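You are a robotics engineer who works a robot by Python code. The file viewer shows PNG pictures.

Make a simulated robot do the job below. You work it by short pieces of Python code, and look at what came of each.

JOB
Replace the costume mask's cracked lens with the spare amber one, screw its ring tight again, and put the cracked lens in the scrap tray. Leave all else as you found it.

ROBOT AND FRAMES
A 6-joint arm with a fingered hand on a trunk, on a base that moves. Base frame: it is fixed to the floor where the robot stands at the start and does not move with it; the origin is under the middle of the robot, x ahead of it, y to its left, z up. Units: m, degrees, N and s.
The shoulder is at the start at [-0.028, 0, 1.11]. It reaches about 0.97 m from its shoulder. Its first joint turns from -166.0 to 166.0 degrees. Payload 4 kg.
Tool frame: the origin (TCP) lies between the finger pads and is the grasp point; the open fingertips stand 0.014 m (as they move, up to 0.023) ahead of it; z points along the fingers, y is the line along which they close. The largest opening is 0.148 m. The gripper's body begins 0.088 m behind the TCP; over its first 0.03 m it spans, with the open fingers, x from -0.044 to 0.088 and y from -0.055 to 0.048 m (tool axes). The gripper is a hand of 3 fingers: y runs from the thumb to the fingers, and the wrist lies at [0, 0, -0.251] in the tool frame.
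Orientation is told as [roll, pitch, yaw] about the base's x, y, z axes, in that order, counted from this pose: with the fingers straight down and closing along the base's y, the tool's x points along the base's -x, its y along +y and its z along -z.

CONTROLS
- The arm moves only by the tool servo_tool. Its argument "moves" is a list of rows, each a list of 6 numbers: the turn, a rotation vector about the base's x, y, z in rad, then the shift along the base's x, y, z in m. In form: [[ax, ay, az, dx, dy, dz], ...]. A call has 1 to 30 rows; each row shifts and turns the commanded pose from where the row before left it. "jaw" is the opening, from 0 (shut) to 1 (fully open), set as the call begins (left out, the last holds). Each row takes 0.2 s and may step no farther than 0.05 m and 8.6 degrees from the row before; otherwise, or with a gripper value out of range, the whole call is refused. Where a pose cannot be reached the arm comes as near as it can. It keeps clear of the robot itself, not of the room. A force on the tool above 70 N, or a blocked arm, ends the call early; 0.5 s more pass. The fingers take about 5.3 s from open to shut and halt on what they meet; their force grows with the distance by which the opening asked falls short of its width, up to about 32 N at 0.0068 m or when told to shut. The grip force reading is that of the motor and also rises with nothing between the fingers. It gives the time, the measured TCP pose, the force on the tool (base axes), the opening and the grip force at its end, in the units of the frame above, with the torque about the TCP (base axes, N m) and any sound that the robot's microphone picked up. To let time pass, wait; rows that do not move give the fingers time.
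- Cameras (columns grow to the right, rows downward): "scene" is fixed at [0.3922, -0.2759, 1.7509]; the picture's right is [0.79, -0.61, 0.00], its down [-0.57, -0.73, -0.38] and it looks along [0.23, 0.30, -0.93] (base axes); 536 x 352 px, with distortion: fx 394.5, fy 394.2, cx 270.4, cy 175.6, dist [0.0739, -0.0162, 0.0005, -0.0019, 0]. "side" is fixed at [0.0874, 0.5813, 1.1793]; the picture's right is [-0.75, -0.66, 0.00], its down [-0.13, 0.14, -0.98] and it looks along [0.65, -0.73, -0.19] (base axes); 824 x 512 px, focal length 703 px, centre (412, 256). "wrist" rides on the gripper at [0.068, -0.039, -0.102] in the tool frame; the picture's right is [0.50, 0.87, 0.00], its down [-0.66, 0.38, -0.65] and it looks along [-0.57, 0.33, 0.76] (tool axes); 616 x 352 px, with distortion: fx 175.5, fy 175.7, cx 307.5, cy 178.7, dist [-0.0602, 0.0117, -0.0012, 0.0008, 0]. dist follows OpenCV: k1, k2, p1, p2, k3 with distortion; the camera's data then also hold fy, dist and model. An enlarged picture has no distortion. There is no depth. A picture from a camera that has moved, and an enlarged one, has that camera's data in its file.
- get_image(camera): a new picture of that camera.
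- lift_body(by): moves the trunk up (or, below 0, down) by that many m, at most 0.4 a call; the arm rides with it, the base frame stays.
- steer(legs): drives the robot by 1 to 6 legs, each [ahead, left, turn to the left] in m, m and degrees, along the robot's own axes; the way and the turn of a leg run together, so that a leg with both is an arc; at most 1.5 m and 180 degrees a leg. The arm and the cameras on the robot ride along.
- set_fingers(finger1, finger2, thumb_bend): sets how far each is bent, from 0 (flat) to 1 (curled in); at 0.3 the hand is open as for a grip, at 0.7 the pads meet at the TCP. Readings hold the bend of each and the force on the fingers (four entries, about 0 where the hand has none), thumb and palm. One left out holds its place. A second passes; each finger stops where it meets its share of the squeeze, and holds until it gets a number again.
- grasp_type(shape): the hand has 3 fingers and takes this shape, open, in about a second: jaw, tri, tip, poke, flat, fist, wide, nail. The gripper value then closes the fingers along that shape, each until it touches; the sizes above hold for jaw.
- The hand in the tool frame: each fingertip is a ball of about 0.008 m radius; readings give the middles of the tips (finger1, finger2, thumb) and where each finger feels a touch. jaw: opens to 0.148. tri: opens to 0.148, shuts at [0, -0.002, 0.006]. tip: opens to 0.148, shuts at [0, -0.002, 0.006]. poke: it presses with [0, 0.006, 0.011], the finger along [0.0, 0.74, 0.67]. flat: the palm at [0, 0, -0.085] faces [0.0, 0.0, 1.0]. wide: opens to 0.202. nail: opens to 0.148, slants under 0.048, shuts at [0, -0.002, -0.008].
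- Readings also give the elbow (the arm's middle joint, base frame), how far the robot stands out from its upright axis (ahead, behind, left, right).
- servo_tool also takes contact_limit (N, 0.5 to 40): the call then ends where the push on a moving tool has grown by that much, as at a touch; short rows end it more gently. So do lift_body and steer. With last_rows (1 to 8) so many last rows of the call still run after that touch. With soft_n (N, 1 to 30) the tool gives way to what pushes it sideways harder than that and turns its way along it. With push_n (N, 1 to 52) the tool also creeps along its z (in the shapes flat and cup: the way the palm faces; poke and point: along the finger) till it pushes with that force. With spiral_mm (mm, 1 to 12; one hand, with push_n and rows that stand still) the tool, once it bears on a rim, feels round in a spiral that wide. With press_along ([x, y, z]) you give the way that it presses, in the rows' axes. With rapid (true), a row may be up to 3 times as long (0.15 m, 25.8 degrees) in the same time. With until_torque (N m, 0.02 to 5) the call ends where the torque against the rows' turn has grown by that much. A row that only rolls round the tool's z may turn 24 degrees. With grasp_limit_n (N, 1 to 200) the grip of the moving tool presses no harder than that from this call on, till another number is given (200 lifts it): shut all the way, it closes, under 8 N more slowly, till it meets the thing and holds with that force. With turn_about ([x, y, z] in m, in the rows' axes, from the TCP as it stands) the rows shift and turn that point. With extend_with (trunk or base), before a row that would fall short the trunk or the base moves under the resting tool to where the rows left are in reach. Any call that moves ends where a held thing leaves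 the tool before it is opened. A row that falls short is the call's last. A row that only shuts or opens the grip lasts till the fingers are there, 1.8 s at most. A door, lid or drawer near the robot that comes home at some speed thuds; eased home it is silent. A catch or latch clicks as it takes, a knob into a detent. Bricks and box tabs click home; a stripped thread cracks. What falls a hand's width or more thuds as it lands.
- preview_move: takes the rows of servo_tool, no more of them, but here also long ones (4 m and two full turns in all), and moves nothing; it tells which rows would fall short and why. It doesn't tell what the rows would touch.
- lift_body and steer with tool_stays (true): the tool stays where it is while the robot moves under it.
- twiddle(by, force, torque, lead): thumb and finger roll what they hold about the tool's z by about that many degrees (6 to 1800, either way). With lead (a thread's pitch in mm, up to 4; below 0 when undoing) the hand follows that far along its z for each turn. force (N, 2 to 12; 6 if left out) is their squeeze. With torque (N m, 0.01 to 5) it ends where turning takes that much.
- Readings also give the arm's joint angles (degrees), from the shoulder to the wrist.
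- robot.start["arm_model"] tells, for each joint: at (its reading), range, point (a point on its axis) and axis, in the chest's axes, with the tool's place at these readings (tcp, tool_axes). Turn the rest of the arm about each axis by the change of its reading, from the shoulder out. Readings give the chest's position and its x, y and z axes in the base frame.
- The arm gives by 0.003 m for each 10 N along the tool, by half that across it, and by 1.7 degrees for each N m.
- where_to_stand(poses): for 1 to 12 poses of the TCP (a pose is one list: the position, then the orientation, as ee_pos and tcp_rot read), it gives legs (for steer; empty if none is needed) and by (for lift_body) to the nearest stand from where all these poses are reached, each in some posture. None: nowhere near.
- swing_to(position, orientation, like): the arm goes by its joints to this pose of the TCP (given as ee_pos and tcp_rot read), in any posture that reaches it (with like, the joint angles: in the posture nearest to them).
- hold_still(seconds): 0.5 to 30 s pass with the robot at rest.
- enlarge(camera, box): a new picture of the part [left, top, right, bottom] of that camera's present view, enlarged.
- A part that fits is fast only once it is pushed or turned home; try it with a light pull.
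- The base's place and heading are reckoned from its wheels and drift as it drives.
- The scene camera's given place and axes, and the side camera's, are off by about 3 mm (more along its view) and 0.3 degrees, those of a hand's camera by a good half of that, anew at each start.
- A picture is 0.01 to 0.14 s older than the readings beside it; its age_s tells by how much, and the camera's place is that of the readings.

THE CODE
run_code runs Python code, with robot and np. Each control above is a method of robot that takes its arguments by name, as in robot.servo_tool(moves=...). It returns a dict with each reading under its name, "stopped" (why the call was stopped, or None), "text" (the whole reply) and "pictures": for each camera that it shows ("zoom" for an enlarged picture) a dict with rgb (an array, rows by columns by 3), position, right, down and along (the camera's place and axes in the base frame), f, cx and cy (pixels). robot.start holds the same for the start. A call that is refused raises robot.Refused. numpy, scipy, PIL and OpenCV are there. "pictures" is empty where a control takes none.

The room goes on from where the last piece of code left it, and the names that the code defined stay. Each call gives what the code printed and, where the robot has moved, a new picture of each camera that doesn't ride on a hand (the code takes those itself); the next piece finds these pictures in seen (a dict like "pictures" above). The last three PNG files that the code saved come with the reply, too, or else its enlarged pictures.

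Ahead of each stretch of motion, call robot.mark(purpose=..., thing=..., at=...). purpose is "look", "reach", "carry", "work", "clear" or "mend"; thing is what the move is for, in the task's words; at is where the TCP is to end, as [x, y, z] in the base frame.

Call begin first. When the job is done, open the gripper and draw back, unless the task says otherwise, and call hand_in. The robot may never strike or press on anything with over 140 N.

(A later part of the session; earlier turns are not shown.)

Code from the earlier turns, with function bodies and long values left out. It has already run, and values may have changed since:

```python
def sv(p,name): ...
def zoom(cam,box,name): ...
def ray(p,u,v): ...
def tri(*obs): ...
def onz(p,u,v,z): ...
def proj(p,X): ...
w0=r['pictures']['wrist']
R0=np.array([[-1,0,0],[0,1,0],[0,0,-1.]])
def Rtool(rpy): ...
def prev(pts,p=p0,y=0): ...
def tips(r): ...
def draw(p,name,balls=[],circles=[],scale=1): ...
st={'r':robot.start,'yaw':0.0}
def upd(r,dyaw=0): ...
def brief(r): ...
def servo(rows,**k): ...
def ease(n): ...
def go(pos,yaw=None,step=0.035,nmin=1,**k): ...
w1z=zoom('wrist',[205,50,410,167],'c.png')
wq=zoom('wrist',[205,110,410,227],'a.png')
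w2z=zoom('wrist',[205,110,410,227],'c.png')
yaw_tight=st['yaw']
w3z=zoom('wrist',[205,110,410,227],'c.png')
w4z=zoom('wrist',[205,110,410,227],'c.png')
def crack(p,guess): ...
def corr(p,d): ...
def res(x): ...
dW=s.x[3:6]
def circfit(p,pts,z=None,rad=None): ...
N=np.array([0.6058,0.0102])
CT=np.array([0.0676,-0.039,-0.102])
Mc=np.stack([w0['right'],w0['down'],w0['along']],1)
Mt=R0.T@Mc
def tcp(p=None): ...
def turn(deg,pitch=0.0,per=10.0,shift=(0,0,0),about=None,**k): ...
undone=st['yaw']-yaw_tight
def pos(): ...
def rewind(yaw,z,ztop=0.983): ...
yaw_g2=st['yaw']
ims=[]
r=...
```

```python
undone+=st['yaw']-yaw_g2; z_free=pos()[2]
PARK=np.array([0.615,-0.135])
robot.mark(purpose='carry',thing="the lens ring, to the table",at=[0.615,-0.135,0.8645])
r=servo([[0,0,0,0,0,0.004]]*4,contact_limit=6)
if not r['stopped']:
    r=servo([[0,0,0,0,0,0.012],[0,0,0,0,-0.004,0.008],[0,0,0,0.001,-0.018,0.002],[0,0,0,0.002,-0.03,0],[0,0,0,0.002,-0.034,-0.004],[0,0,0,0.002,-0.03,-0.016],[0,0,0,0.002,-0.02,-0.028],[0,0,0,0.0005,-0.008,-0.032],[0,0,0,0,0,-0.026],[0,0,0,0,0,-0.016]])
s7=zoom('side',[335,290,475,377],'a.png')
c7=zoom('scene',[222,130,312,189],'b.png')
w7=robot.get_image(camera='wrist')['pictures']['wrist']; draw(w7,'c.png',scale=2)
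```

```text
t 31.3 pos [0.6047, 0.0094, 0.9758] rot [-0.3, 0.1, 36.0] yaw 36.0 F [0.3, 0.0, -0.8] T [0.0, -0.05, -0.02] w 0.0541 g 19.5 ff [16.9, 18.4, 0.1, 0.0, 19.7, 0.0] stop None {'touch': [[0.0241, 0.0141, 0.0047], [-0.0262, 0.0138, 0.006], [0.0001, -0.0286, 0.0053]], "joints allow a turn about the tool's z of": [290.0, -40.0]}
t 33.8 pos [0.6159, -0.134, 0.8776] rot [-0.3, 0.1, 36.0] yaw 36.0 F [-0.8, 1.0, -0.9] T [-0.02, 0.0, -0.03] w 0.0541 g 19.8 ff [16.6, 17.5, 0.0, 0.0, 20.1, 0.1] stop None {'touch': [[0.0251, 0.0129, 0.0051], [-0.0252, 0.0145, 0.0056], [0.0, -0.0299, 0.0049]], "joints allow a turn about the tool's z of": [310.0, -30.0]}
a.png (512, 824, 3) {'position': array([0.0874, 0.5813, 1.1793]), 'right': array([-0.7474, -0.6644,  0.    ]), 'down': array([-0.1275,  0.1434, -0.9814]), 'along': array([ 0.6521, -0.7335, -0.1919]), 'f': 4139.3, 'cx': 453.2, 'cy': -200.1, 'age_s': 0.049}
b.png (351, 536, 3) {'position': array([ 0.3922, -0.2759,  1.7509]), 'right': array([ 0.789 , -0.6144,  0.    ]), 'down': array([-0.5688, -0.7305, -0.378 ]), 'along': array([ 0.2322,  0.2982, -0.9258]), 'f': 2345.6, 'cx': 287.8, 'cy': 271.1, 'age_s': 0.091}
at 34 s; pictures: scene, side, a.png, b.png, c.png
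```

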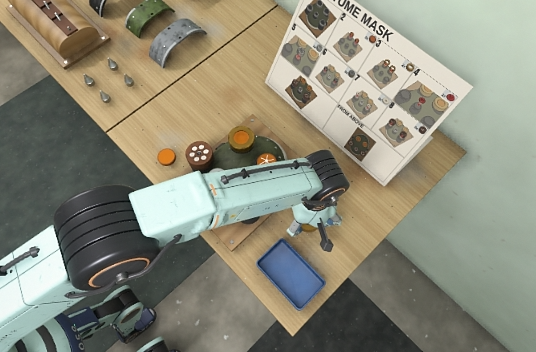

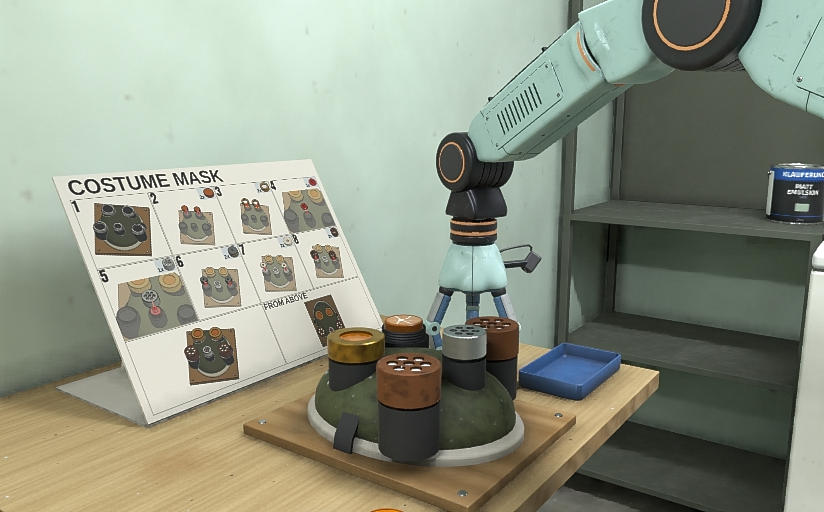

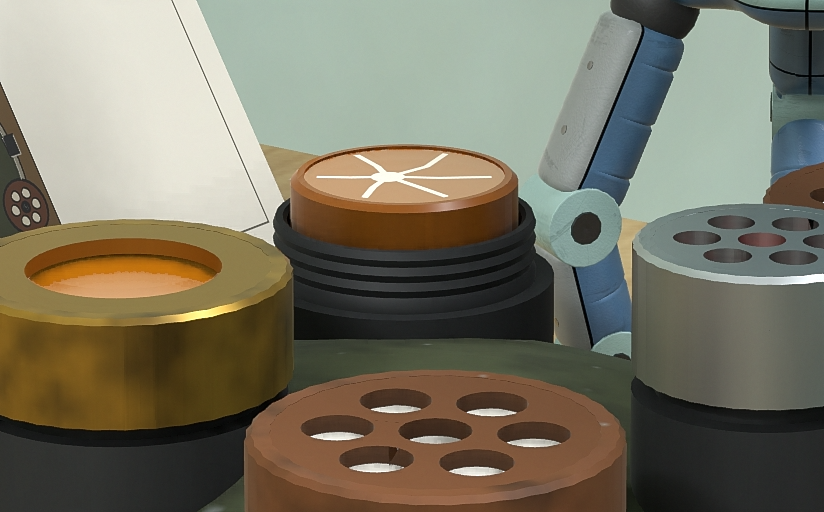

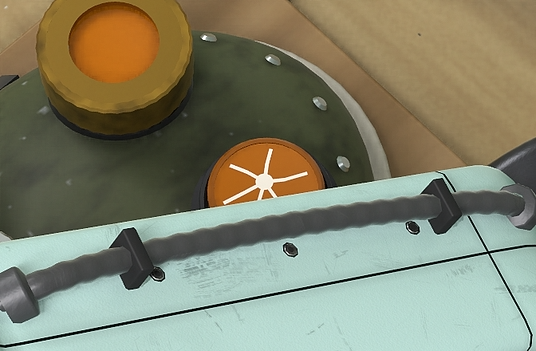

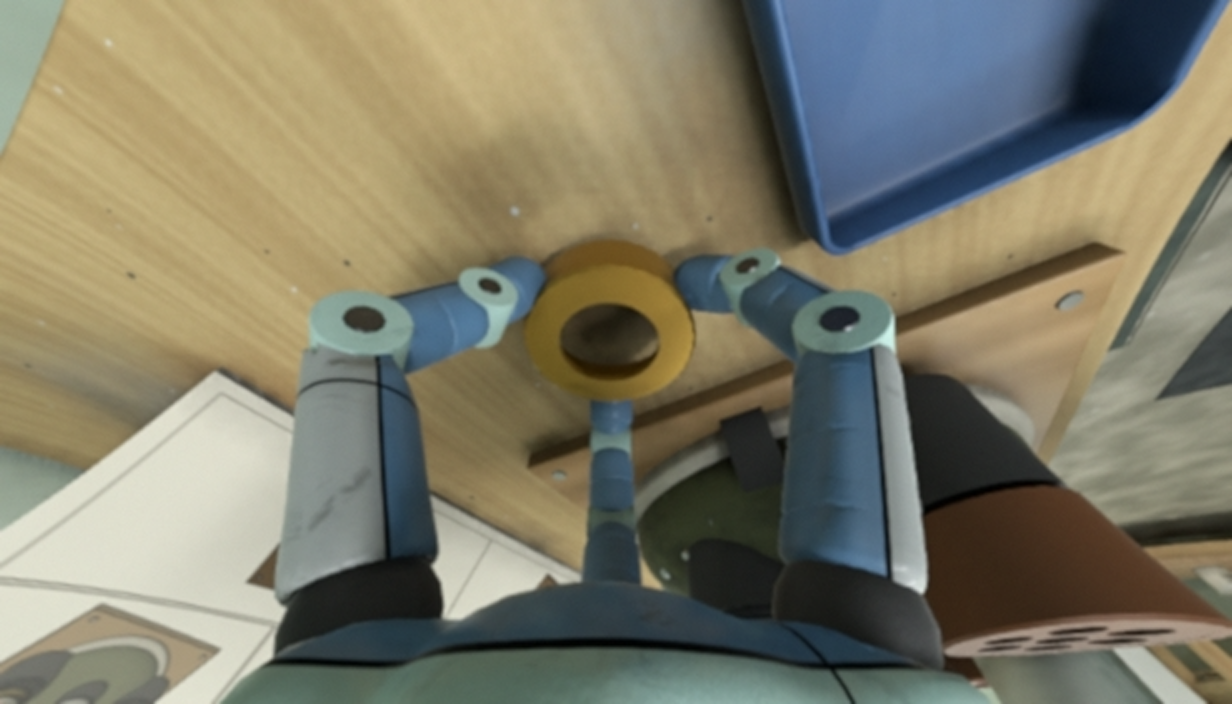

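```python
wr_hold=zoom('wrist',[205,110,410,227],'a.png')
r=servo([[0,0,0,0,0,-0.004]]*2+[[0,0,0,0,0,-0.0015]]*7,contact_limit=2.5)
print(r['text']); p_park=pos(); print(p_park)
if r['stopped']:
    robot.mark(purpose='clear',thing="the lens ring",at=[float(a) for a in p_park])
    r=servo([[0]*6],jaw=0.48)
wr_down=zoom('wrist',[205,110,410,227],'b.png'); print(pos())
```

```text
a.png (353, 616, 3) {'position': array([ 0.5839, -0.2047,  0.981 ]), 'right': array([-0.9134,  0.4072, -0.0031]), 'down': array([0.3071, 0.694 , 0.6512]), 'along': array([ 0.2673,  0.5938, -0.7588]), 'f': 512.9, 'cx': 308.4, 'cy': 206.8, 'age_s': 0.046}
t 35.6 pos [0.616, -0.1342, 0.8648] rot [-0.3, 0.1, 36.0] yaw 36.0 F [0.0, -0.4, 0.4] T [-0.03, -0.03, 0.0] w 0.0541 g 20.3 ff [16.9, 18.0, 0.0, 0.1, 20.6, 0.0] stop stopped in row 7: the force on the tool changed by as much as was asked; the commanded pose now lies on the row's line, as far along as the tool got {'touch': [[0.0254, 0.0122, 0.0047], [-0.0269, 0.0137, 0.0053], [0.0003, -0.0296, 0.0041]], "joints allow a turn about the tool's z of": [310.0, -30.0], 'stopped in row 7': "the force on the tool changed by as much as was asked; the commanded pose now lies on the row's line, as far along as the tool got"}
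time: 35.6
ee_pos: [0.616, -0.1342, 0.8648]
tcp_rot: [-0.3, 0.1, 36.0]
force: [0.0, -0.4, 0.4]
wrist_torque: [-0.03, -0.03, 0.0]
width: 0.0541
grasp_force: 20.3
shape: jaw
bend: [0.57, 0.56, 0.55]
finger forces: [16.9, 18.0, 0.0, 0.1, 20.6, 0.0]
fingertips: [[0.0287, 0.0143, 0.0055], [-0.0299, 0.0176, 0.0045], [-0.0002, -0.033, 0.0046]]
touch: [[0.0254, 0.0122, 0.0047], [-0.0269, 0.0137, 0.0053], [0.0003, -0.0296, 0.0041]]
joint angles: [11.9, 51.7, 0.0, 61.8, 1.9, 58.1, -138.7]
elbow: [0.3078, -0.0617, 1.2651]
joints allow a turn about the tool's z of: [310.0, -30.0]
trunk travel left (down, up): [-0.261, 0.056]
robot x, y, heading: [-0.0016, -0.0014, -0.1]
stands out: [0.667, 0.287, 0.358, 0.26]
chest position: [-0.0575, -0.0008, 1.1142]
chest axes: [[0.9893, 0.0, -0.1456], [0.0, 1.0, 0.0], [0.1456, 0.0, 0.9893]]
stopped in row 7: the force on the tool changed by as much as was asked; the commanded pose now lies on the row's line, as far along as the tool got
[ 0.61572911 -0.13373448  0.86531345]
t 36.9 pos [0.616, -0.1342, 0.8649] rot [-0.3, 0.1, 36.0] yaw 36.0 F [0.3, -0.2, 1.2] T [0.04, 0.01, -0.02] w 0.075 g 0.0 ff [0.4, 0.4, 0.0, 0.1, 0.0, 0.0] stop None {'mean force': [0.03, -0.06, 0.95], 'touch': [[0.0422, 0.0231, 0.015], [-0.0394, 0.0249, 0.0145], None], "joints allow a turn about the tool's z of": [310.0, -30.0]}
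b.png (353, 616, 3) {'position': array([ 0.5834, -0.2044,  0.9681]), 'right': array([-0.913 ,  0.4079, -0.0022]), 'down': array([0.3079, 0.6927, 0.6522]), 'along': array([ 0.2676,  0.5948, -0.758 ]), 'f': 512.9, 'cx': 308.4, 'cy': 206.8, 'age_s': 0.028}
[ 0.61571199 -0.13377128  0.86545815]
at 37 s; pictures: scene, side, a.png, b.png
```

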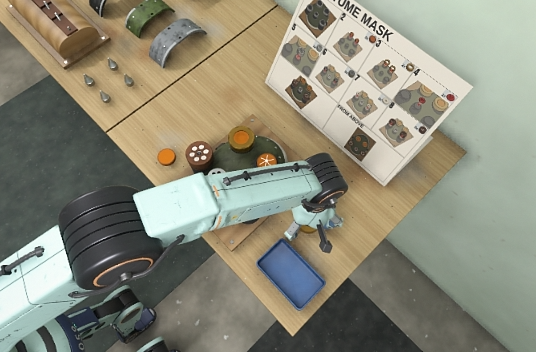

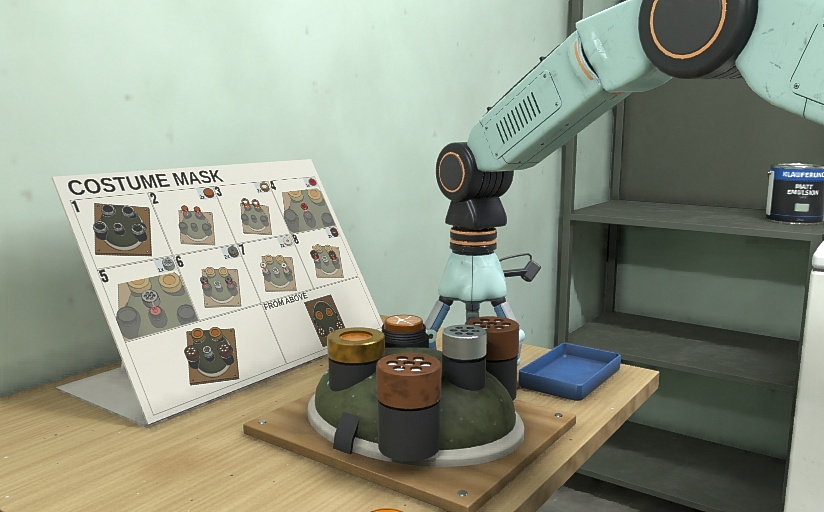

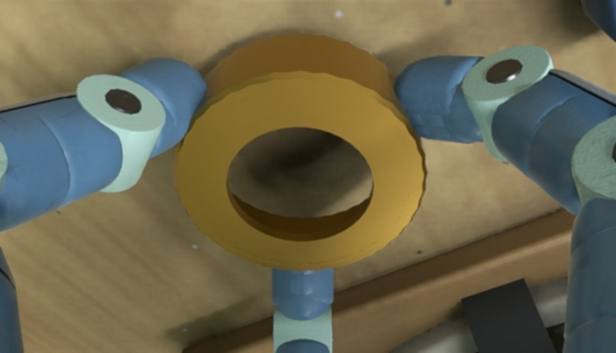

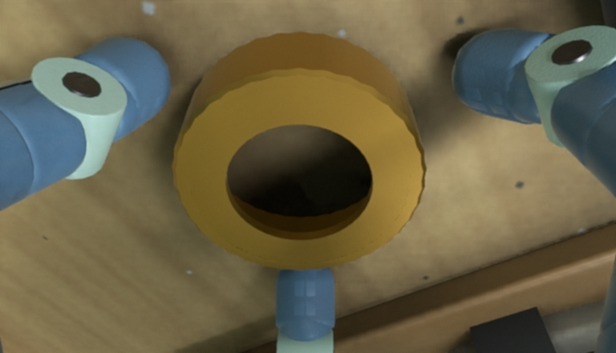

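```python
from scipy.interpolate import BSpline
def path(ctrl,yaw=None,step=0.035,yspan=(0.15,0.9),dry=False,**k):
    P=np.array([pos()]+[np.array(c,float) for c in ctrl]); deg=min(2,len(P)-1)
    kn=np.r_[[0]*deg,np.linspace(0,1,len(P)-deg+1),[1]*deg]
    Q=BSpline(kn,P,deg)(np.linspace(0,1,400)); s=np.r_[0,np.cumsum(np.linalg.norm(np.diff(Q,axis=0),axis=1))]
    dy=0 if yaw is None else yaw-st['yaw']; n=2
    while True:
        f=np.r_[0,np.cumsum(ease(n))]
        X=np.stack([np.interp(f*s[-1],s,Q[:,i]) for i in range(3)],1)
        Y=dy*np.clip((f-yspan[0])/(yspan[1]-yspan[0]),0,1)
        if np.linalg.norm(np.diff(X,axis=0),axis=1).max()<=step and np.abs(np.diff(Y)).max()<=8.5: break
        n+=1
    if dry: print(np.c_[X,Y+st['yaw']].round(3)); return
    return servo([[0,0,np.radians(a),*d] for a,d in zip(np.diff(Y),np.diff(X,axis=0))],**k)
robot.mark(purpose='reach',thing="the cracked lens",at=[0.6058,0.0102,0.959])
r=path([[0.6157,-0.1337,1.0],[N[0],N[1],1.012],[N[0],N[1],0.976]],yaw=6,jaw=0.43)
print(pos())
s8=zoom('side',[335,290,475,377],'a.png')
w8=zoom('wrist',[205,100,410,217],'b.png'); draw(corr(w8,dW),'b.png',circles=[([*N,0.9557],0.0218)],scale=2)
c8=zoom('scene',[222,130,312,189],'c.png')
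```

```text
t 39.3 pos [0.6057, 0.0108, 0.9747] rot [-0.2, 0.1, 6.4] yaw 6.4 F [-0.2, -0.3, 0.6] T [0.0, -0.02, 0.02] w 0.062 g 0.0 ff [0.1, 0.1, 0.0, 0.1, 0.0, 0.1] stop None {"joints allow a turn about the tool's z of": [260.0, -70.0]}
[0.60532437 0.01050537 0.97482645]
a.png (512, 824, 3) {'position': array([0.0874, 0.5813, 1.1793]), 'right': array([-0.7474, -0.6644,  0.    ]), 'down': array([-0.1275,  0.1434, -0.9814]), 'along': array([ 0.6521, -0.7335, -0.1919]), 'f': 4139.3, 'cx': 453.2, 'cy': -200.1, 'age_s': 0.071}
b.png (353, 616, 3) {'position': array([ 0.5424, -0.0357,  1.0773]), 'right': array([-5.913e-01,  8.065e-01,  7.000e-04]), 'down': array([0.6133, 0.4491, 0.6497]), 'along': array([ 0.5236,  0.3845, -0.7602]), 'f': 511.6, 'cx': 308.4, 'cy': 237.1, 'age_s': 0.034}
c.png (351, 536, 3) {'position': array([ 0.3922, -0.2759,  1.7509]), 'right': array([ 0.789 , -0.6144,  0.    ]), 'down': array([-0.5688, -0.7305, -0.378 ]), 'along': array([ 0.2322,  0.2982, -0.9258]), 'f': 2345.6, 'cx': 287.8, 'cy': 271.1, 'age_s': 0.046}
at 39 s; pictures: scene, side, a.png, b.png, c.png
```

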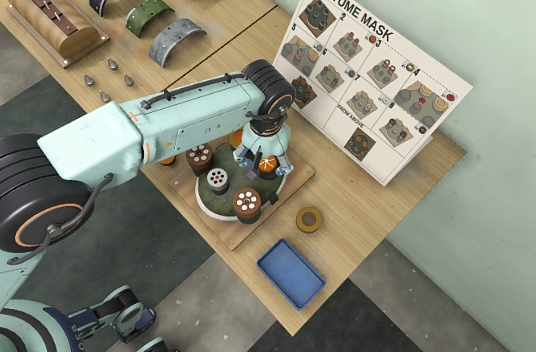

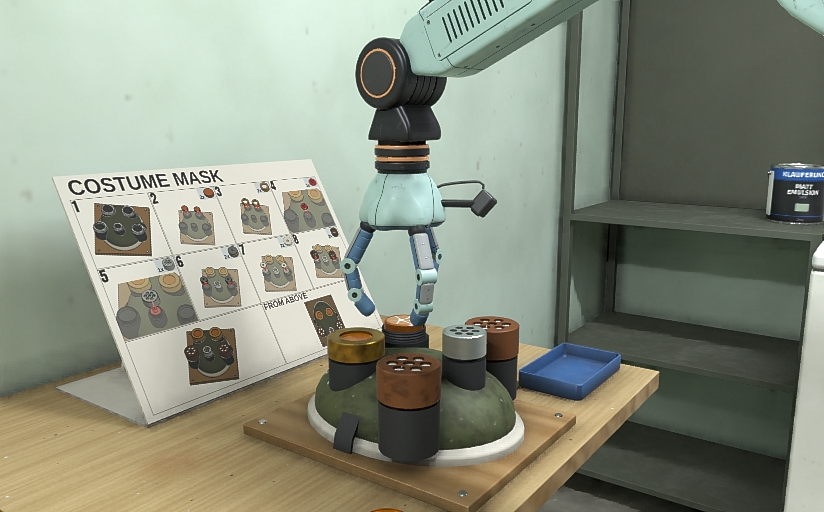

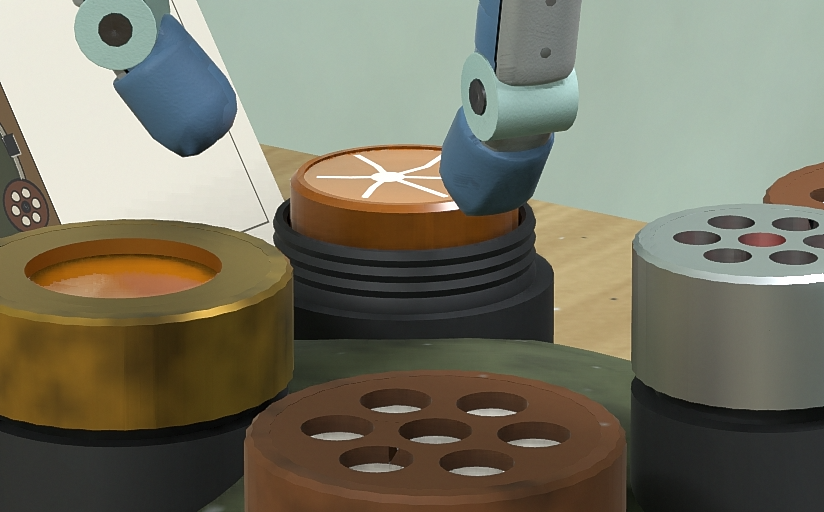

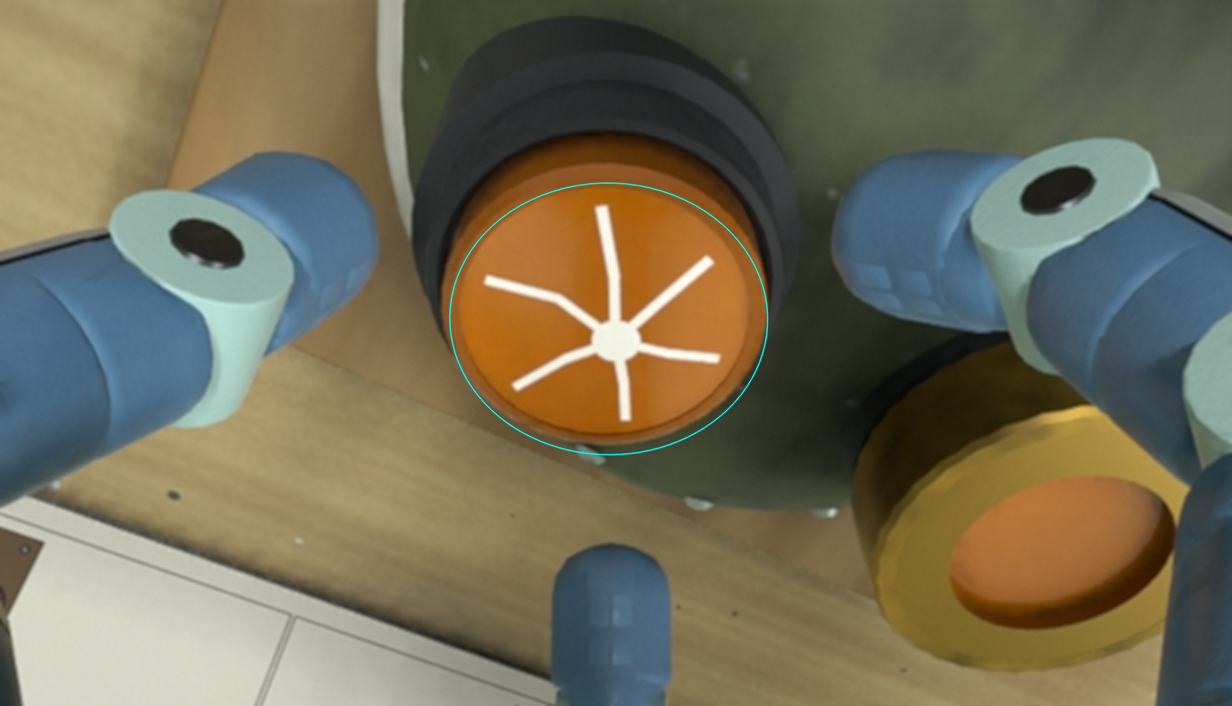

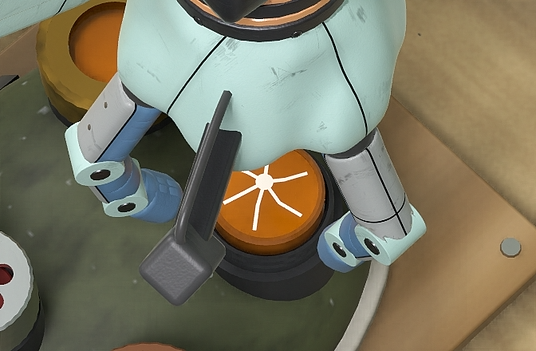

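```python
r=servo([[0,0,0,0,0,-0.008],[0,0,0,0,0,-0.005],[0,0,0,0,0,-0.002]])
r=servo([[0]*6],jaw=0.0,grasp_limit_n=8); p_lens=pos(); print(p_lens,r['fingertips'])
s9=zoom('side',[335,290,475,377],'a.png')
w9=zoom('wrist',[205,100,410,217],'b.png'); draw(corr(w9,dW),'b.png',circles=[([*N,0.9557],0.0218)],scale=2)
c9=zoom('scene',[222,130,312,189],'c.png')
```

```text
t 40.2 pos [0.6056, 0.0094, 0.96] rot [-0.2, 0.0, 6.4] yaw 6.4 F [0.8, 0.6, -0.7] T [0.03, 0.01, -0.02] w 0.062 g 0.0 ff [0.1, 0.0, 0.0, 0.0, 0.0, 0.0] stop None {"joints allow a turn about the tool's z of": [260.0, -70.0]}
t 41.7 pos [0.6043, 0.009, 0.961] rot [-0.1, 0.1, 6.3] yaw 6.3 F [1.4, 0.5, 4.0] T [0.02, 0.02, 0.02] w 0.0385 g 8.0 ff [7.7, 7.1, 0.0, 0.0, 8.1, 0.0] stop None {'mean force': [0.14, -0.39, 1.11], 'touch': [[0.019, 0.0114, 0.0077], [-0.0196, 0.0111, 0.0065], [0.0005, -0.022, 0.0073]], "joints allow a turn about the tool's z of": [260.0, -70.0]}
[0.60437216 0.00935458 0.96080776] [[0.023, 0.0142, 0.0058], [-0.0242, 0.0133, 0.0068], [-0.0009, -0.0268, 0.0061]]
a.png (512, 824, 3) {'position': array([0.0874, 0.5813, 1.1793]), 'right': array([-0.7474, -0.6644,  0.    ]), 'down': array([-0.1275,  0.1434, -0.9814]), 'along': array([ 0.6521, -0.7335, -0.1919]), 'f': 4139.3, 'cx': 453.2, 'cy': -200.1, 'age_s': 0.087}
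b.png (353, 616, 3) {'position': array([ 0.5416, -0.0364,  1.0627]), 'right': array([-0.593 ,  0.8052, -0.0012]), 'down': array([0.6098, 0.45  , 0.6523]), 'along': array([ 0.5257,  0.3861, -0.758 ]), 'f': 511.6, 'cx': 308.4, 'cy': 237.1, 'age_s': 0.051}
c.png (351, 536, 3) {'position': array([ 0.3922, -0.2759,  1.7509]), 'right': array([ 0.789 , -0.6144,  0.    ]), 'down': array([-0.5688, -0.7305, -0.378 ]), 'along': array([ 0.2322,  0.2982, -0.9258]), 'f': 2345.6, 'cx': 287.8, 'cy': 271.1, 'age_s': 0.062}
at 42 s; pictures: scene, side, a.png, b.png, c.png
```

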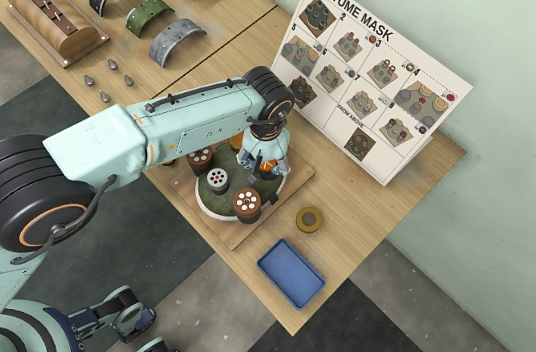

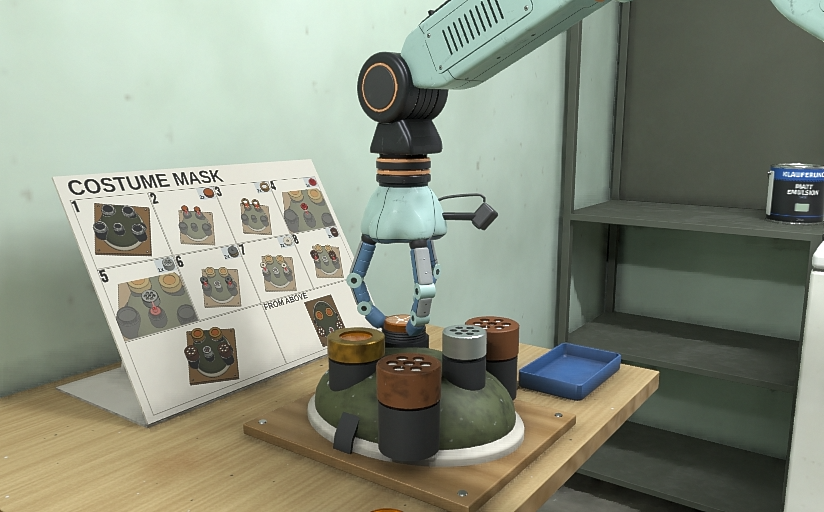

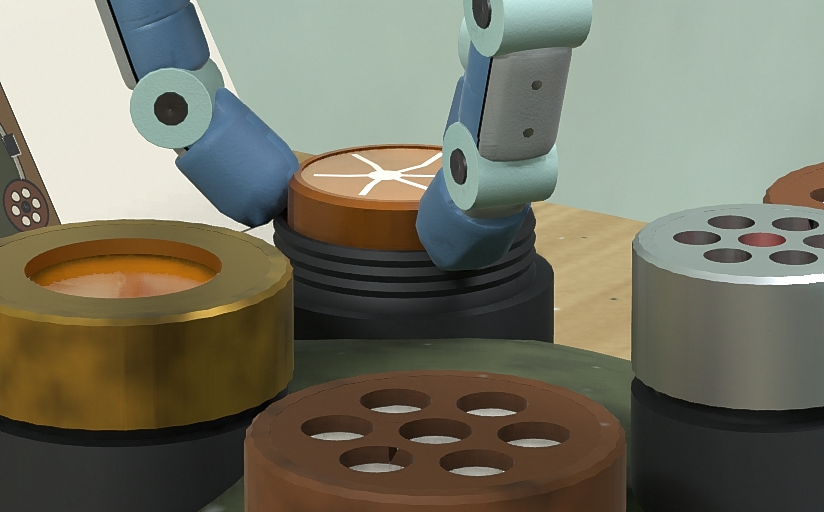

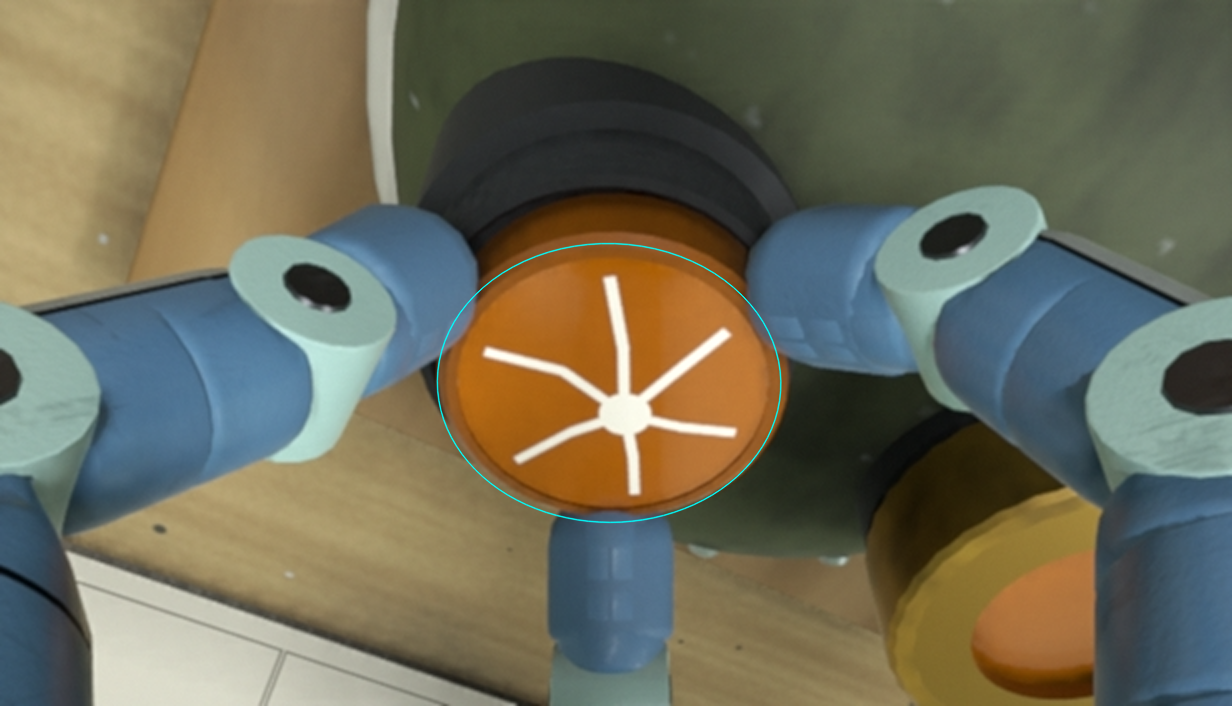

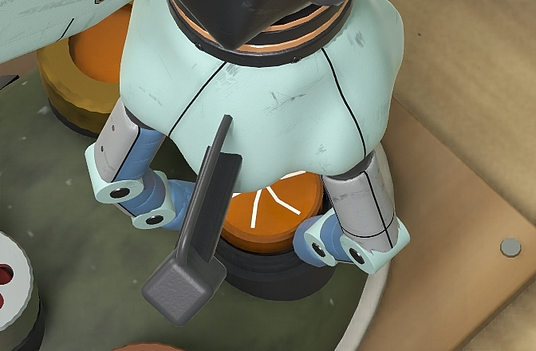

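```python
robot.mark(purpose='carry',thing="the cracked lens, to the scrap tray",at=[0.507,-0.197,0.872])
r=servo([[0,0,0,0,0,0.003],[0,0,0,0,0,0.005],[0,0,0,0,0,0.007],[0,0,0,0,0,0.007]])
print(pos(),r['fingertips'])
s10=zoom('side',[335,280,475,367],'a.png')
w10=zoom('wrist',[205,100,410,217],'b.png')
c10=zoom('scene',[222,130,312,189],'c.png')
```

```text
t 43.0 pos [0.6049, 0.0081, 0.9825] rot [-0.1, 0.2, 6.2] yaw 6.2 F [0.4, -0.2, -0.6] T [0.0, -0.01, -0.01] w 0.039 g 5.5 ff [5.7, 5.1, 0.0, 0.0, 5.9, 0.0] stop None {'touch': [[0.0185, 0.011, 0.0061], [-0.0198, 0.0116, 0.0058], [-0.0006, -0.0213, 0.0058]], "joints allow a turn about the tool's z of": [260.0, -70.0]}
[0.6059708  0.00890304 0.98233794] [[0.0236, 0.0141, 0.0059], [-0.0254, 0.015, 0.0057], [-0.0009, -0.0268, 0.0061]]
a.png (512, 824, 3) {'position': array([0.0874, 0.5813, 1.1793]), 'right': array([-0.7474, -0.6644,  0.    ]), 'down': array([-0.1275,  0.1434, -0.9814]), 'along': array([ 0.6521, -0.7335, -0.1919]), 'f': 4139.3, 'cx': 453.2, 'cy': -141.2, 'age_s': 0.074}
b.png (353, 616, 3) {'position': array([ 0.5441, -0.0364,  1.0842]), 'right': array([-5.918e-01,  8.061e-01, -6.000e-04]), 'down': array([0.6105, 0.4487, 0.6528]), 'along': array([ 0.5265,  0.386 , -0.7575]), 'f': 511.6, 'cx': 308.4, 'cy': 237.1, 'age_s': 0.038}
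c.png (351, 536, 3) {'position': array([ 0.3922, -0.2759,  1.7509]), 'right': array([ 0.789 , -0.6144,  0.    ]), 'down': array([-0.5688, -0.7305, -0.378 ]), 'along': array([ 0.2322,  0.2982, -0.9258]), 'f': 2345.6, 'cx': 287.8, 'cy': 271.1, 'age_s': 0.049}
at 43 s; pictures: scene, side, a.png, b.png, c.png
```

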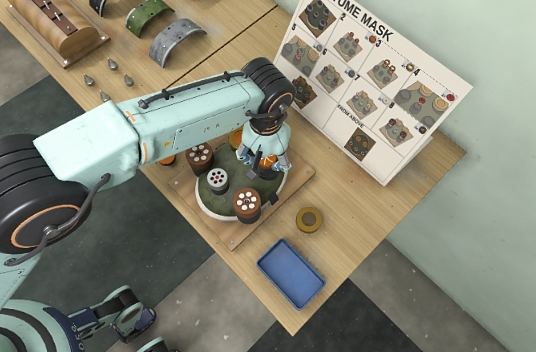

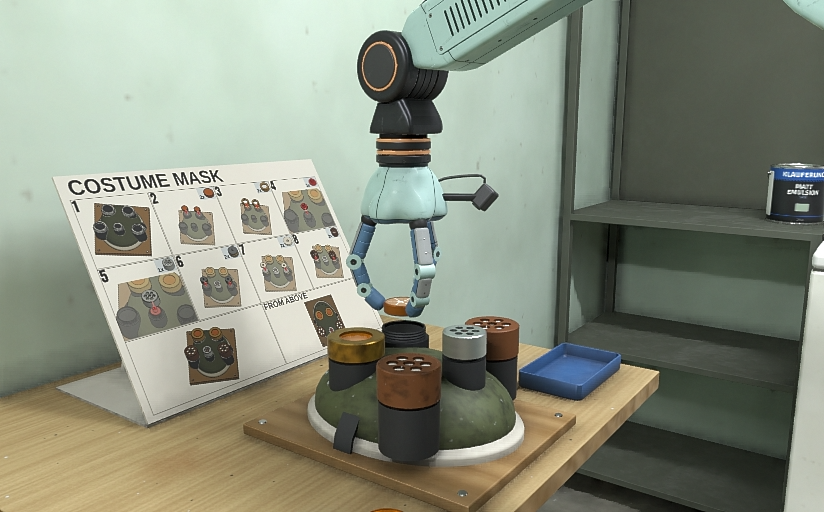

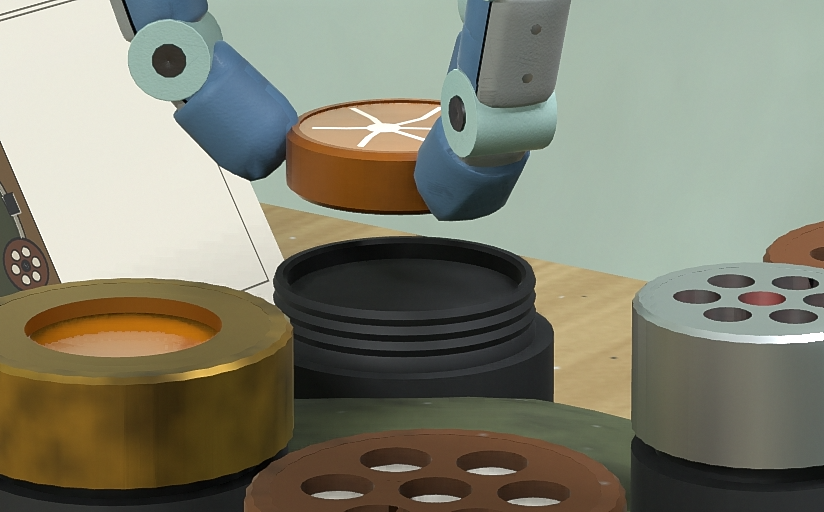

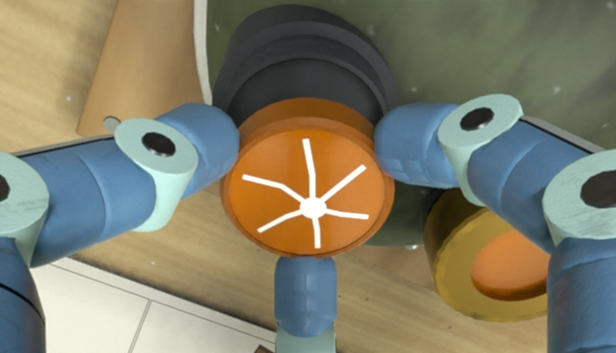

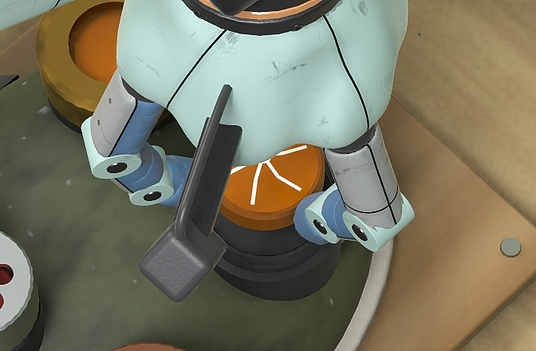

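```python
T=np.array([0.4986,-0.192])
ctrl=[[0.600,-0.04,1.005],[T[0],T[1],1.01],[T[0],T[1],0.893]]
path(ctrl,yaw=-24,step=0.028,dry=True)
r=path(ctrl,yaw=-24,step=0.028)
print(pos())
s11=zoom('side',[490,300,650,400],'a.png')
w11=zoom('wrist',[150,60,465,240],'b.png')
c11=zoom('scene',[236,232,346,312],'c.png')
```

```text
[[ 6.0600e-01  9.0000e-03  9.8200e-01  6.2000e+00]
 [ 6.0500e-01  1.0000e-03  9.8600e-01  6.2000e+00]
 [ 6.0100e-01 -1.5000e-02  9.9200e-01  6.2000e+00]
 [ 5.9300e-01 -3.8000e-02  9.9800e-01  5.5290e+00]
 [ 5.8200e-01 -6.1000e-02  1.0030e+00  2.1730e+00]
 [ 5.7000e-01 -8.4000e-02  1.0050e+00 -1.1820e+00]
 [ 5.5600e-01 -1.0600e-01  1.0070e+00 -4.5380e+00]
 [ 5.4200e-01 -1.2700e-01  1.0070e+00 -7.8930e+00]
 [ 5.2800e-01 -1.4800e-01  1.0020e+00 -1.1249e+01]
 [ 5.1600e-01 -1.6600e-01  9.8900e-01 -1.4604e+01]
 [ 5.0700e-01 -1.8000e-01  9.6800e-01 -1.7960e+01]
 [ 5.0200e-01 -1.8700e-01  9.4400e-01 -2.1316e+01]
 [ 4.9900e-01 -1.9100e-01  9.1900e-01 -2.4000e+01]
 [ 4.9900e-01 -1.9200e-01  9.0200e-01 -2.4000e+01]
 [ 4.9900e-01 -1.9200e-01  8.9300e-01 -2.4000e+01]]
t 46.3 pos [0.4986, -0.1917, 0.8927] rot [-0.1, 0.2, -24.0] yaw -24.0 F [-0.2, -0.1, 0.5] T [-0.01, -0.03, 0.0] w 0.0394 g 5.4 ff [6.2, 5.0, 0.0, 0.1, 5.2, 0.0] stop None {'touch': [[0.0196, 0.0115, 0.0062], [-0.0194, 0.0116, 0.0052], [-0.0015, -0.0216, 0.0063]], "joints allow a turn about the tool's z of": [260.0, -80.0]}
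[ 0.49855431 -0.19066574  0.89338605]
a.png (512, 824, 3) {'position': array([0.0874, 0.5813, 1.1793]), 'right': array([-0.7474, -0.6644,  0.    ]), 'down': array([-0.1275,  0.1434, -0.9814]), 'along': array([ 0.6521, -0.7335, -0.1919]), 'f': 3601.2, 'cx': -397.0, 'cy': -225.3, 'age_s': 0.05}
b.png (353, 616, 3) {'position': array([ 0.4212, -0.198 ,  0.9963]), 'right': array([-0.1058,  0.9944,  0.0016]), 'down': array([0.755 , 0.0793, 0.6509]), 'along': array([ 0.6471,  0.0701, -0.7592]), 'f': 322.5, 'cx': 308.9, 'cy': 232.7, 'age_s': 0.046}
c.png (351, 536, 3) {'position': array([ 0.3922, -0.2759,  1.7509]), 'right': array([ 0.789 , -0.6144,  0.    ]), 'down': array([-0.5688, -0.7305, -0.378 ]), 'along': array([ 0.2322,  0.2982, -0.9258]), 'f': 1750.9, 'cx': 176.7, 'cy': -249.7, 'age_s': 0.091}
at 46 s; pictures: scene, side, a.png, b.png, c.png
```

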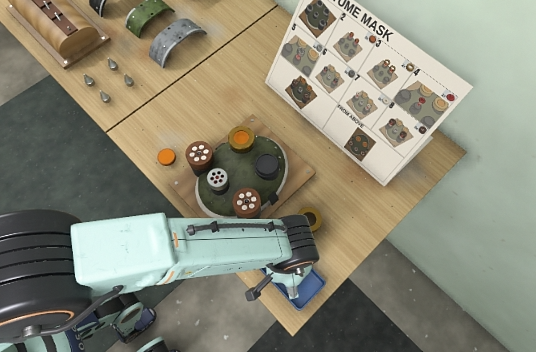

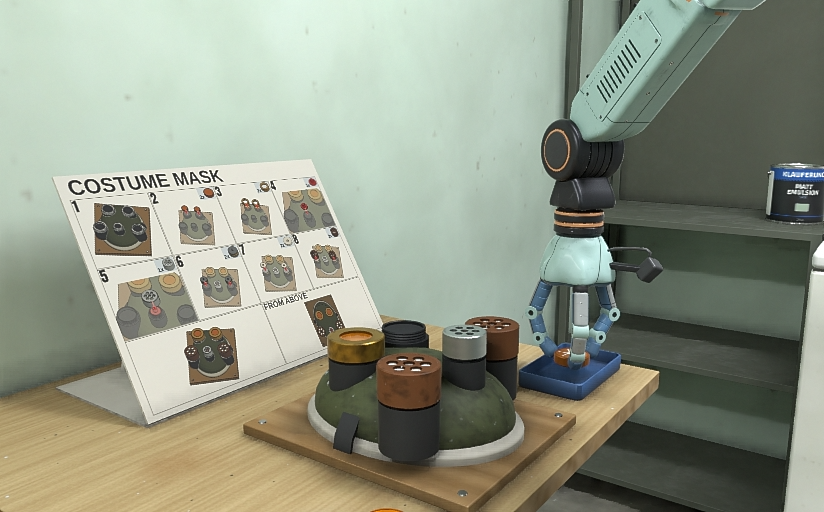

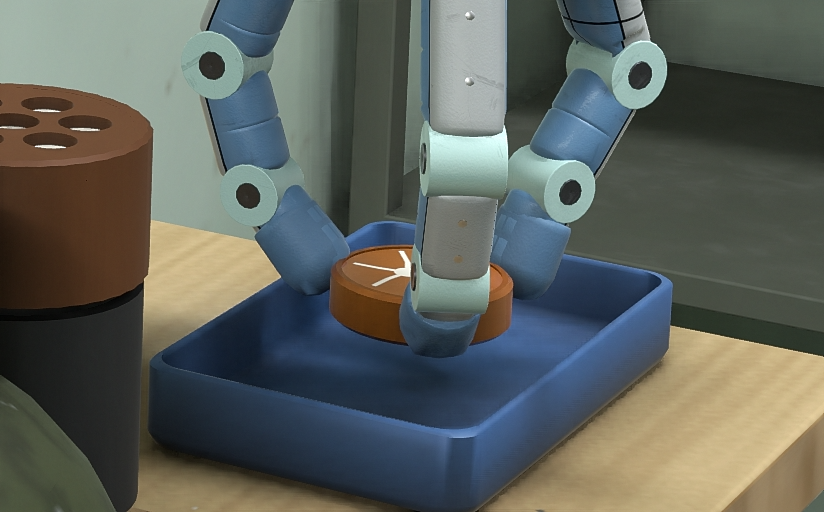

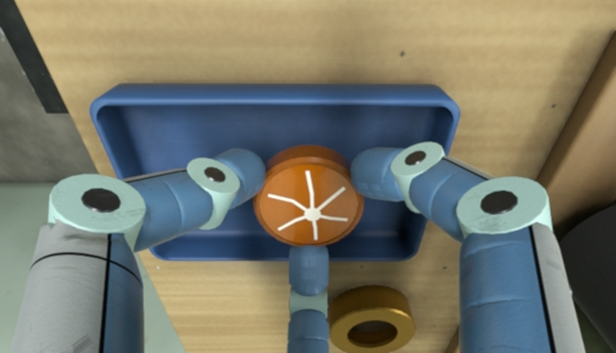

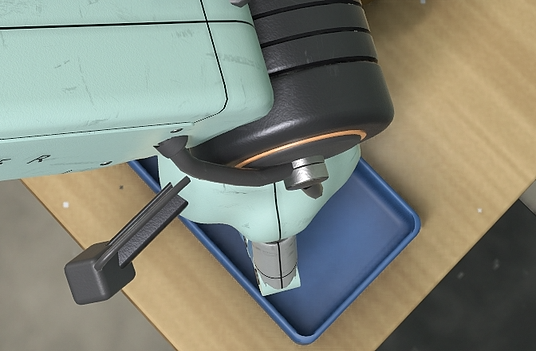

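```python
np.set_printoptions(suppress=True,precision=4)
q=corr(w11,dW); print('walls',onz(q,306,104,0.872),onz(q,306,257,0.872),'lens',onz(q,308,206,0.888))
r=servo([[0,0,0,0,0,-0.004]]*3+[[0,0,0,0,0,-0.0015]]*7,contact_limit=2.0)
print(pos())
s12=zoom('side',[490,300,650,400],'a.png')
w12=zoom('wrist',[150,60,465,240],'b.png')
```

```text
walls [ 0.4644 -0.1936  0.872 ] [ 0.5445 -0.1856  0.872 ] lens [ 0.4995 -0.1892  0.888 ]
t 48.6 pos [0.4991, -0.1912, 0.8713] rot [0.0, 0.2, -24.0] yaw -24.0 F [0.2, 0.0, 0.9] T [0.01, -0.08, 0.02] w 0.0389 g 5.7 ff [6.1, 7.4, 0.0, 0.0, 5.5, 0.0] stop None {'touch': [[0.0195, 0.0114, 0.0064], [-0.0227, 0.0138, 0.0049], [-0.0007, -0.0211, 0.0062]], "joints allow a turn about the tool's z of": [260.0, -80.0]}
[ 0.4987 -0.1907  0.871 ]
a.png (512, 824, 3) {'position': array([0.0874, 0.5813, 1.1793]), 'right': array([-0.7474, -0.6644,  0.    ]), 'down': array([-0.1275,  0.1434, -0.9814]), 'along': array([ 0.6521, -0.7335, -0.1919]), 'f': 3601.2, 'cx': -397.0, 'cy': -225.3, 'age_s': 0.073}
b.png (353, 616, 3) {'position': array([ 0.4208, -0.1985,  0.9729]), 'right': array([-0.1059,  0.9943,  0.0014]), 'down': array([0.7544, 0.0794, 0.6517]), 'along': array([ 0.6479,  0.0701, -0.7585]), 'f': 322.5, 'cx': 308.9, 'cy': 232.7, 'age_s': 0.036}
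at 49 s; pictures: scene, side, a.png, b.png
```

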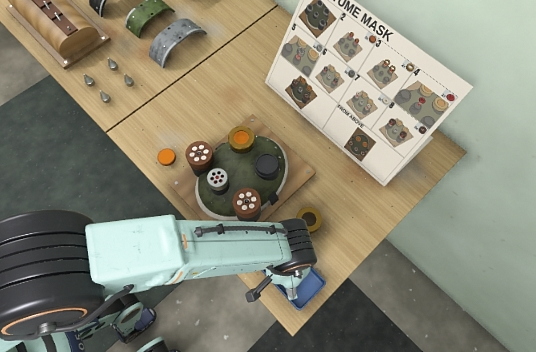

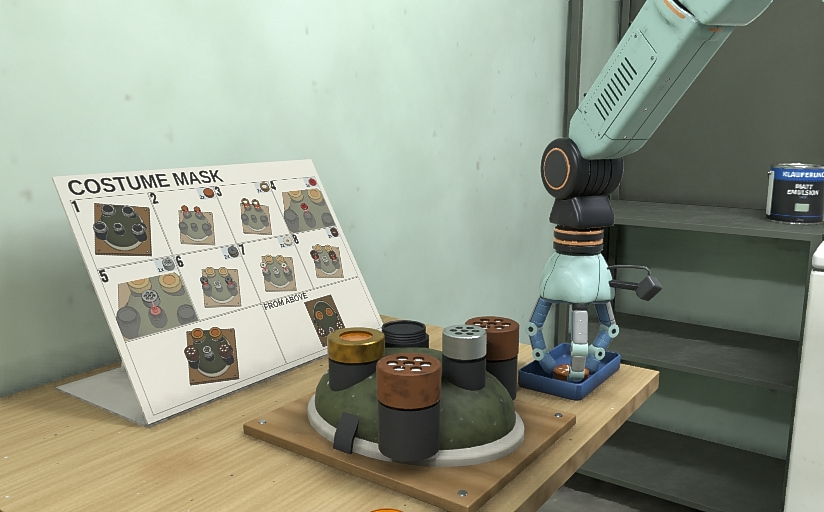

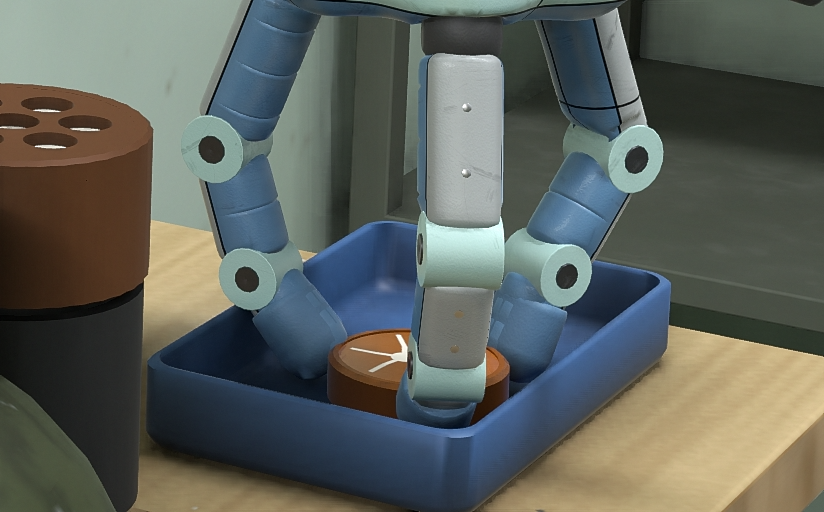

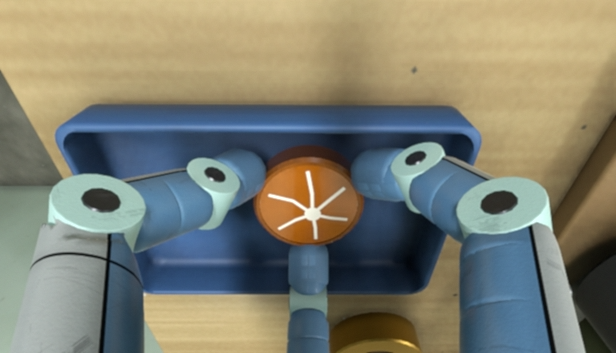

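```python
robot.mark(purpose='clear',thing="the cracked lens",at=[0.4987,-0.1907,0.895])
r=servo([[0,0,0,-0.001,0,0.002],[0]*6,[0]*6],jaw=0.32)
w13=zoom('wrist',[150,60,465,240],'a.png')
if max(r['finger forces'])<2.5:
    r=servo([[0,0,0,0,0,0.008],[0,0,0,0,0,0.016]])
    SP=np.array([0.4433,0.2078])
    if max(r['finger forces'])<0.6:
        robot.mark(purpose='reach',thing="the spare amber lens",at=[0.4433,0.2078,0.865])
        ctrl=[[0.496,-0.185,1.02],[0.46,0.01,1.03],[SP[0]-0.004,SP[1]+0.008,1.025],[SP[0],SP[1],0.888]]
        path(ctrl,step=0.045,dry=True)
        r=path(ctrl,step=0.045,jaw=0.43)
print(pos())
w14=zoom('wrist',[205,100,410,217],'b.png'); draw(corr(w14,dW),'b.png',circles=[([*SP,0.862],0.0218)],scale=2)
c14=zoom('scene',[236,192,366,322],'c.png')
```

```text
t 49.7 pos [0.4966, -0.1913, 0.8727] rot [-0.1, 0.2, -24.0] yaw -24.0 F [-0.2, -0.6, -0.5] T [-0.01, 0.0, -0.02] w 0.0463 g 0.0 ff [0.0, 0.0, 0.1, 0.1, 0.1, 0.0] stop None {'mean force': [-0.11, 0.26, -0.23], "joints allow a turn about the tool's z of": [260.0, -80.0]}
a.png (353, 616, 3) {'position': array([ 0.4207, -0.1987,  0.9755]), 'right': array([-0.1062,  0.9943,  0.0011]), 'down': array([0.7548, 0.0799, 0.6511]), 'along': array([ 0.6473,  0.0699, -0.759 ]), 'f': 322.5, 'cx': 308.9, 'cy': 232.7, 'age_s': 0.022}
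t 50.5 pos [0.4977, -0.1915, 0.8968] rot [-0.1, 0.1, -24.0] yaw -24.0 F [0.7, -0.8, -0.5] T [-0.03, -0.05, -0.01] w 0.0483 g 0.2 ff [0.0, 0.1, 0.0, 0.1, 0.0, 0.0] stop None {"joints allow a turn about the tool's z of": [260.0, -80.0]}
[[  0.498  -0.191   0.897 -24.   ]
 [  0.498  -0.19    0.912 -24.   ]
 [  0.497  -0.185   0.942 -24.   ]
 [  0.493  -0.168   0.983 -24.   ]
 [  0.487  -0.136   1.012 -24.   ]
 [  0.479  -0.094   1.025 -24.   ]
 [  0.471  -0.05    1.027 -24.   ]
 [  0.464  -0.005   1.028 -24.   ]
 [  0.458   0.039   1.028 -24.   ]
 [  0.453   0.083   1.028 -24.   ]
 [  0.448   0.128   1.026 -24.   ]
 [  0.444   0.169   1.011 -24.   ]
 [  0.442   0.196   0.976 -24.   ]
 [  0.442   0.207   0.933 -24.   ]
 [  0.443   0.208   0.903 -24.   ]
 [  0.443   0.208   0.888 -24.   ]]
t 54.0 pos [0.4424, 0.2075, 0.8865] rot [-0.1, 0.1, -24.0] yaw -24.0 F [0.9, 0.0, -0.6] T [-0.01, -0.01, -0.03] w 0.0642 g 0.1 ff [0.0, 0.0, 0.0, 0.0, 0.0, 0.0] stop None {"joints allow a turn about the tool's z of": [210.0, -130.0]}
[0.4424 0.2082 0.8868]
b.png (353, 616, 3) {'position': array([0.3647, 0.2008, 0.9891]), 'right': array([-0.1043,  0.9946, -0.0009]), 'down': array([0.7531, 0.0796, 0.6531]), 'along': array([ 0.6496,  0.0675, -0.7573]), 'f': 511.6, 'cx': 308.4, 'cy': 237.1, 'age_s': 0.034}
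c.png (351, 536, 3) {'position': array([ 0.3922, -0.2759,  1.7509]), 'right': array([ 0.789 , -0.6144,  0.    ]), 'down': array([-0.5688, -0.7305, -0.378 ]), 'along': array([ 0.2322,  0.2982, -0.9258]), 'f': 1076.6, 'cx': 184.7, 'cy': -44.8, 'age_s': 0.078}
at 54 s; pictures: scene, side, a.png, b.png, c.png
```

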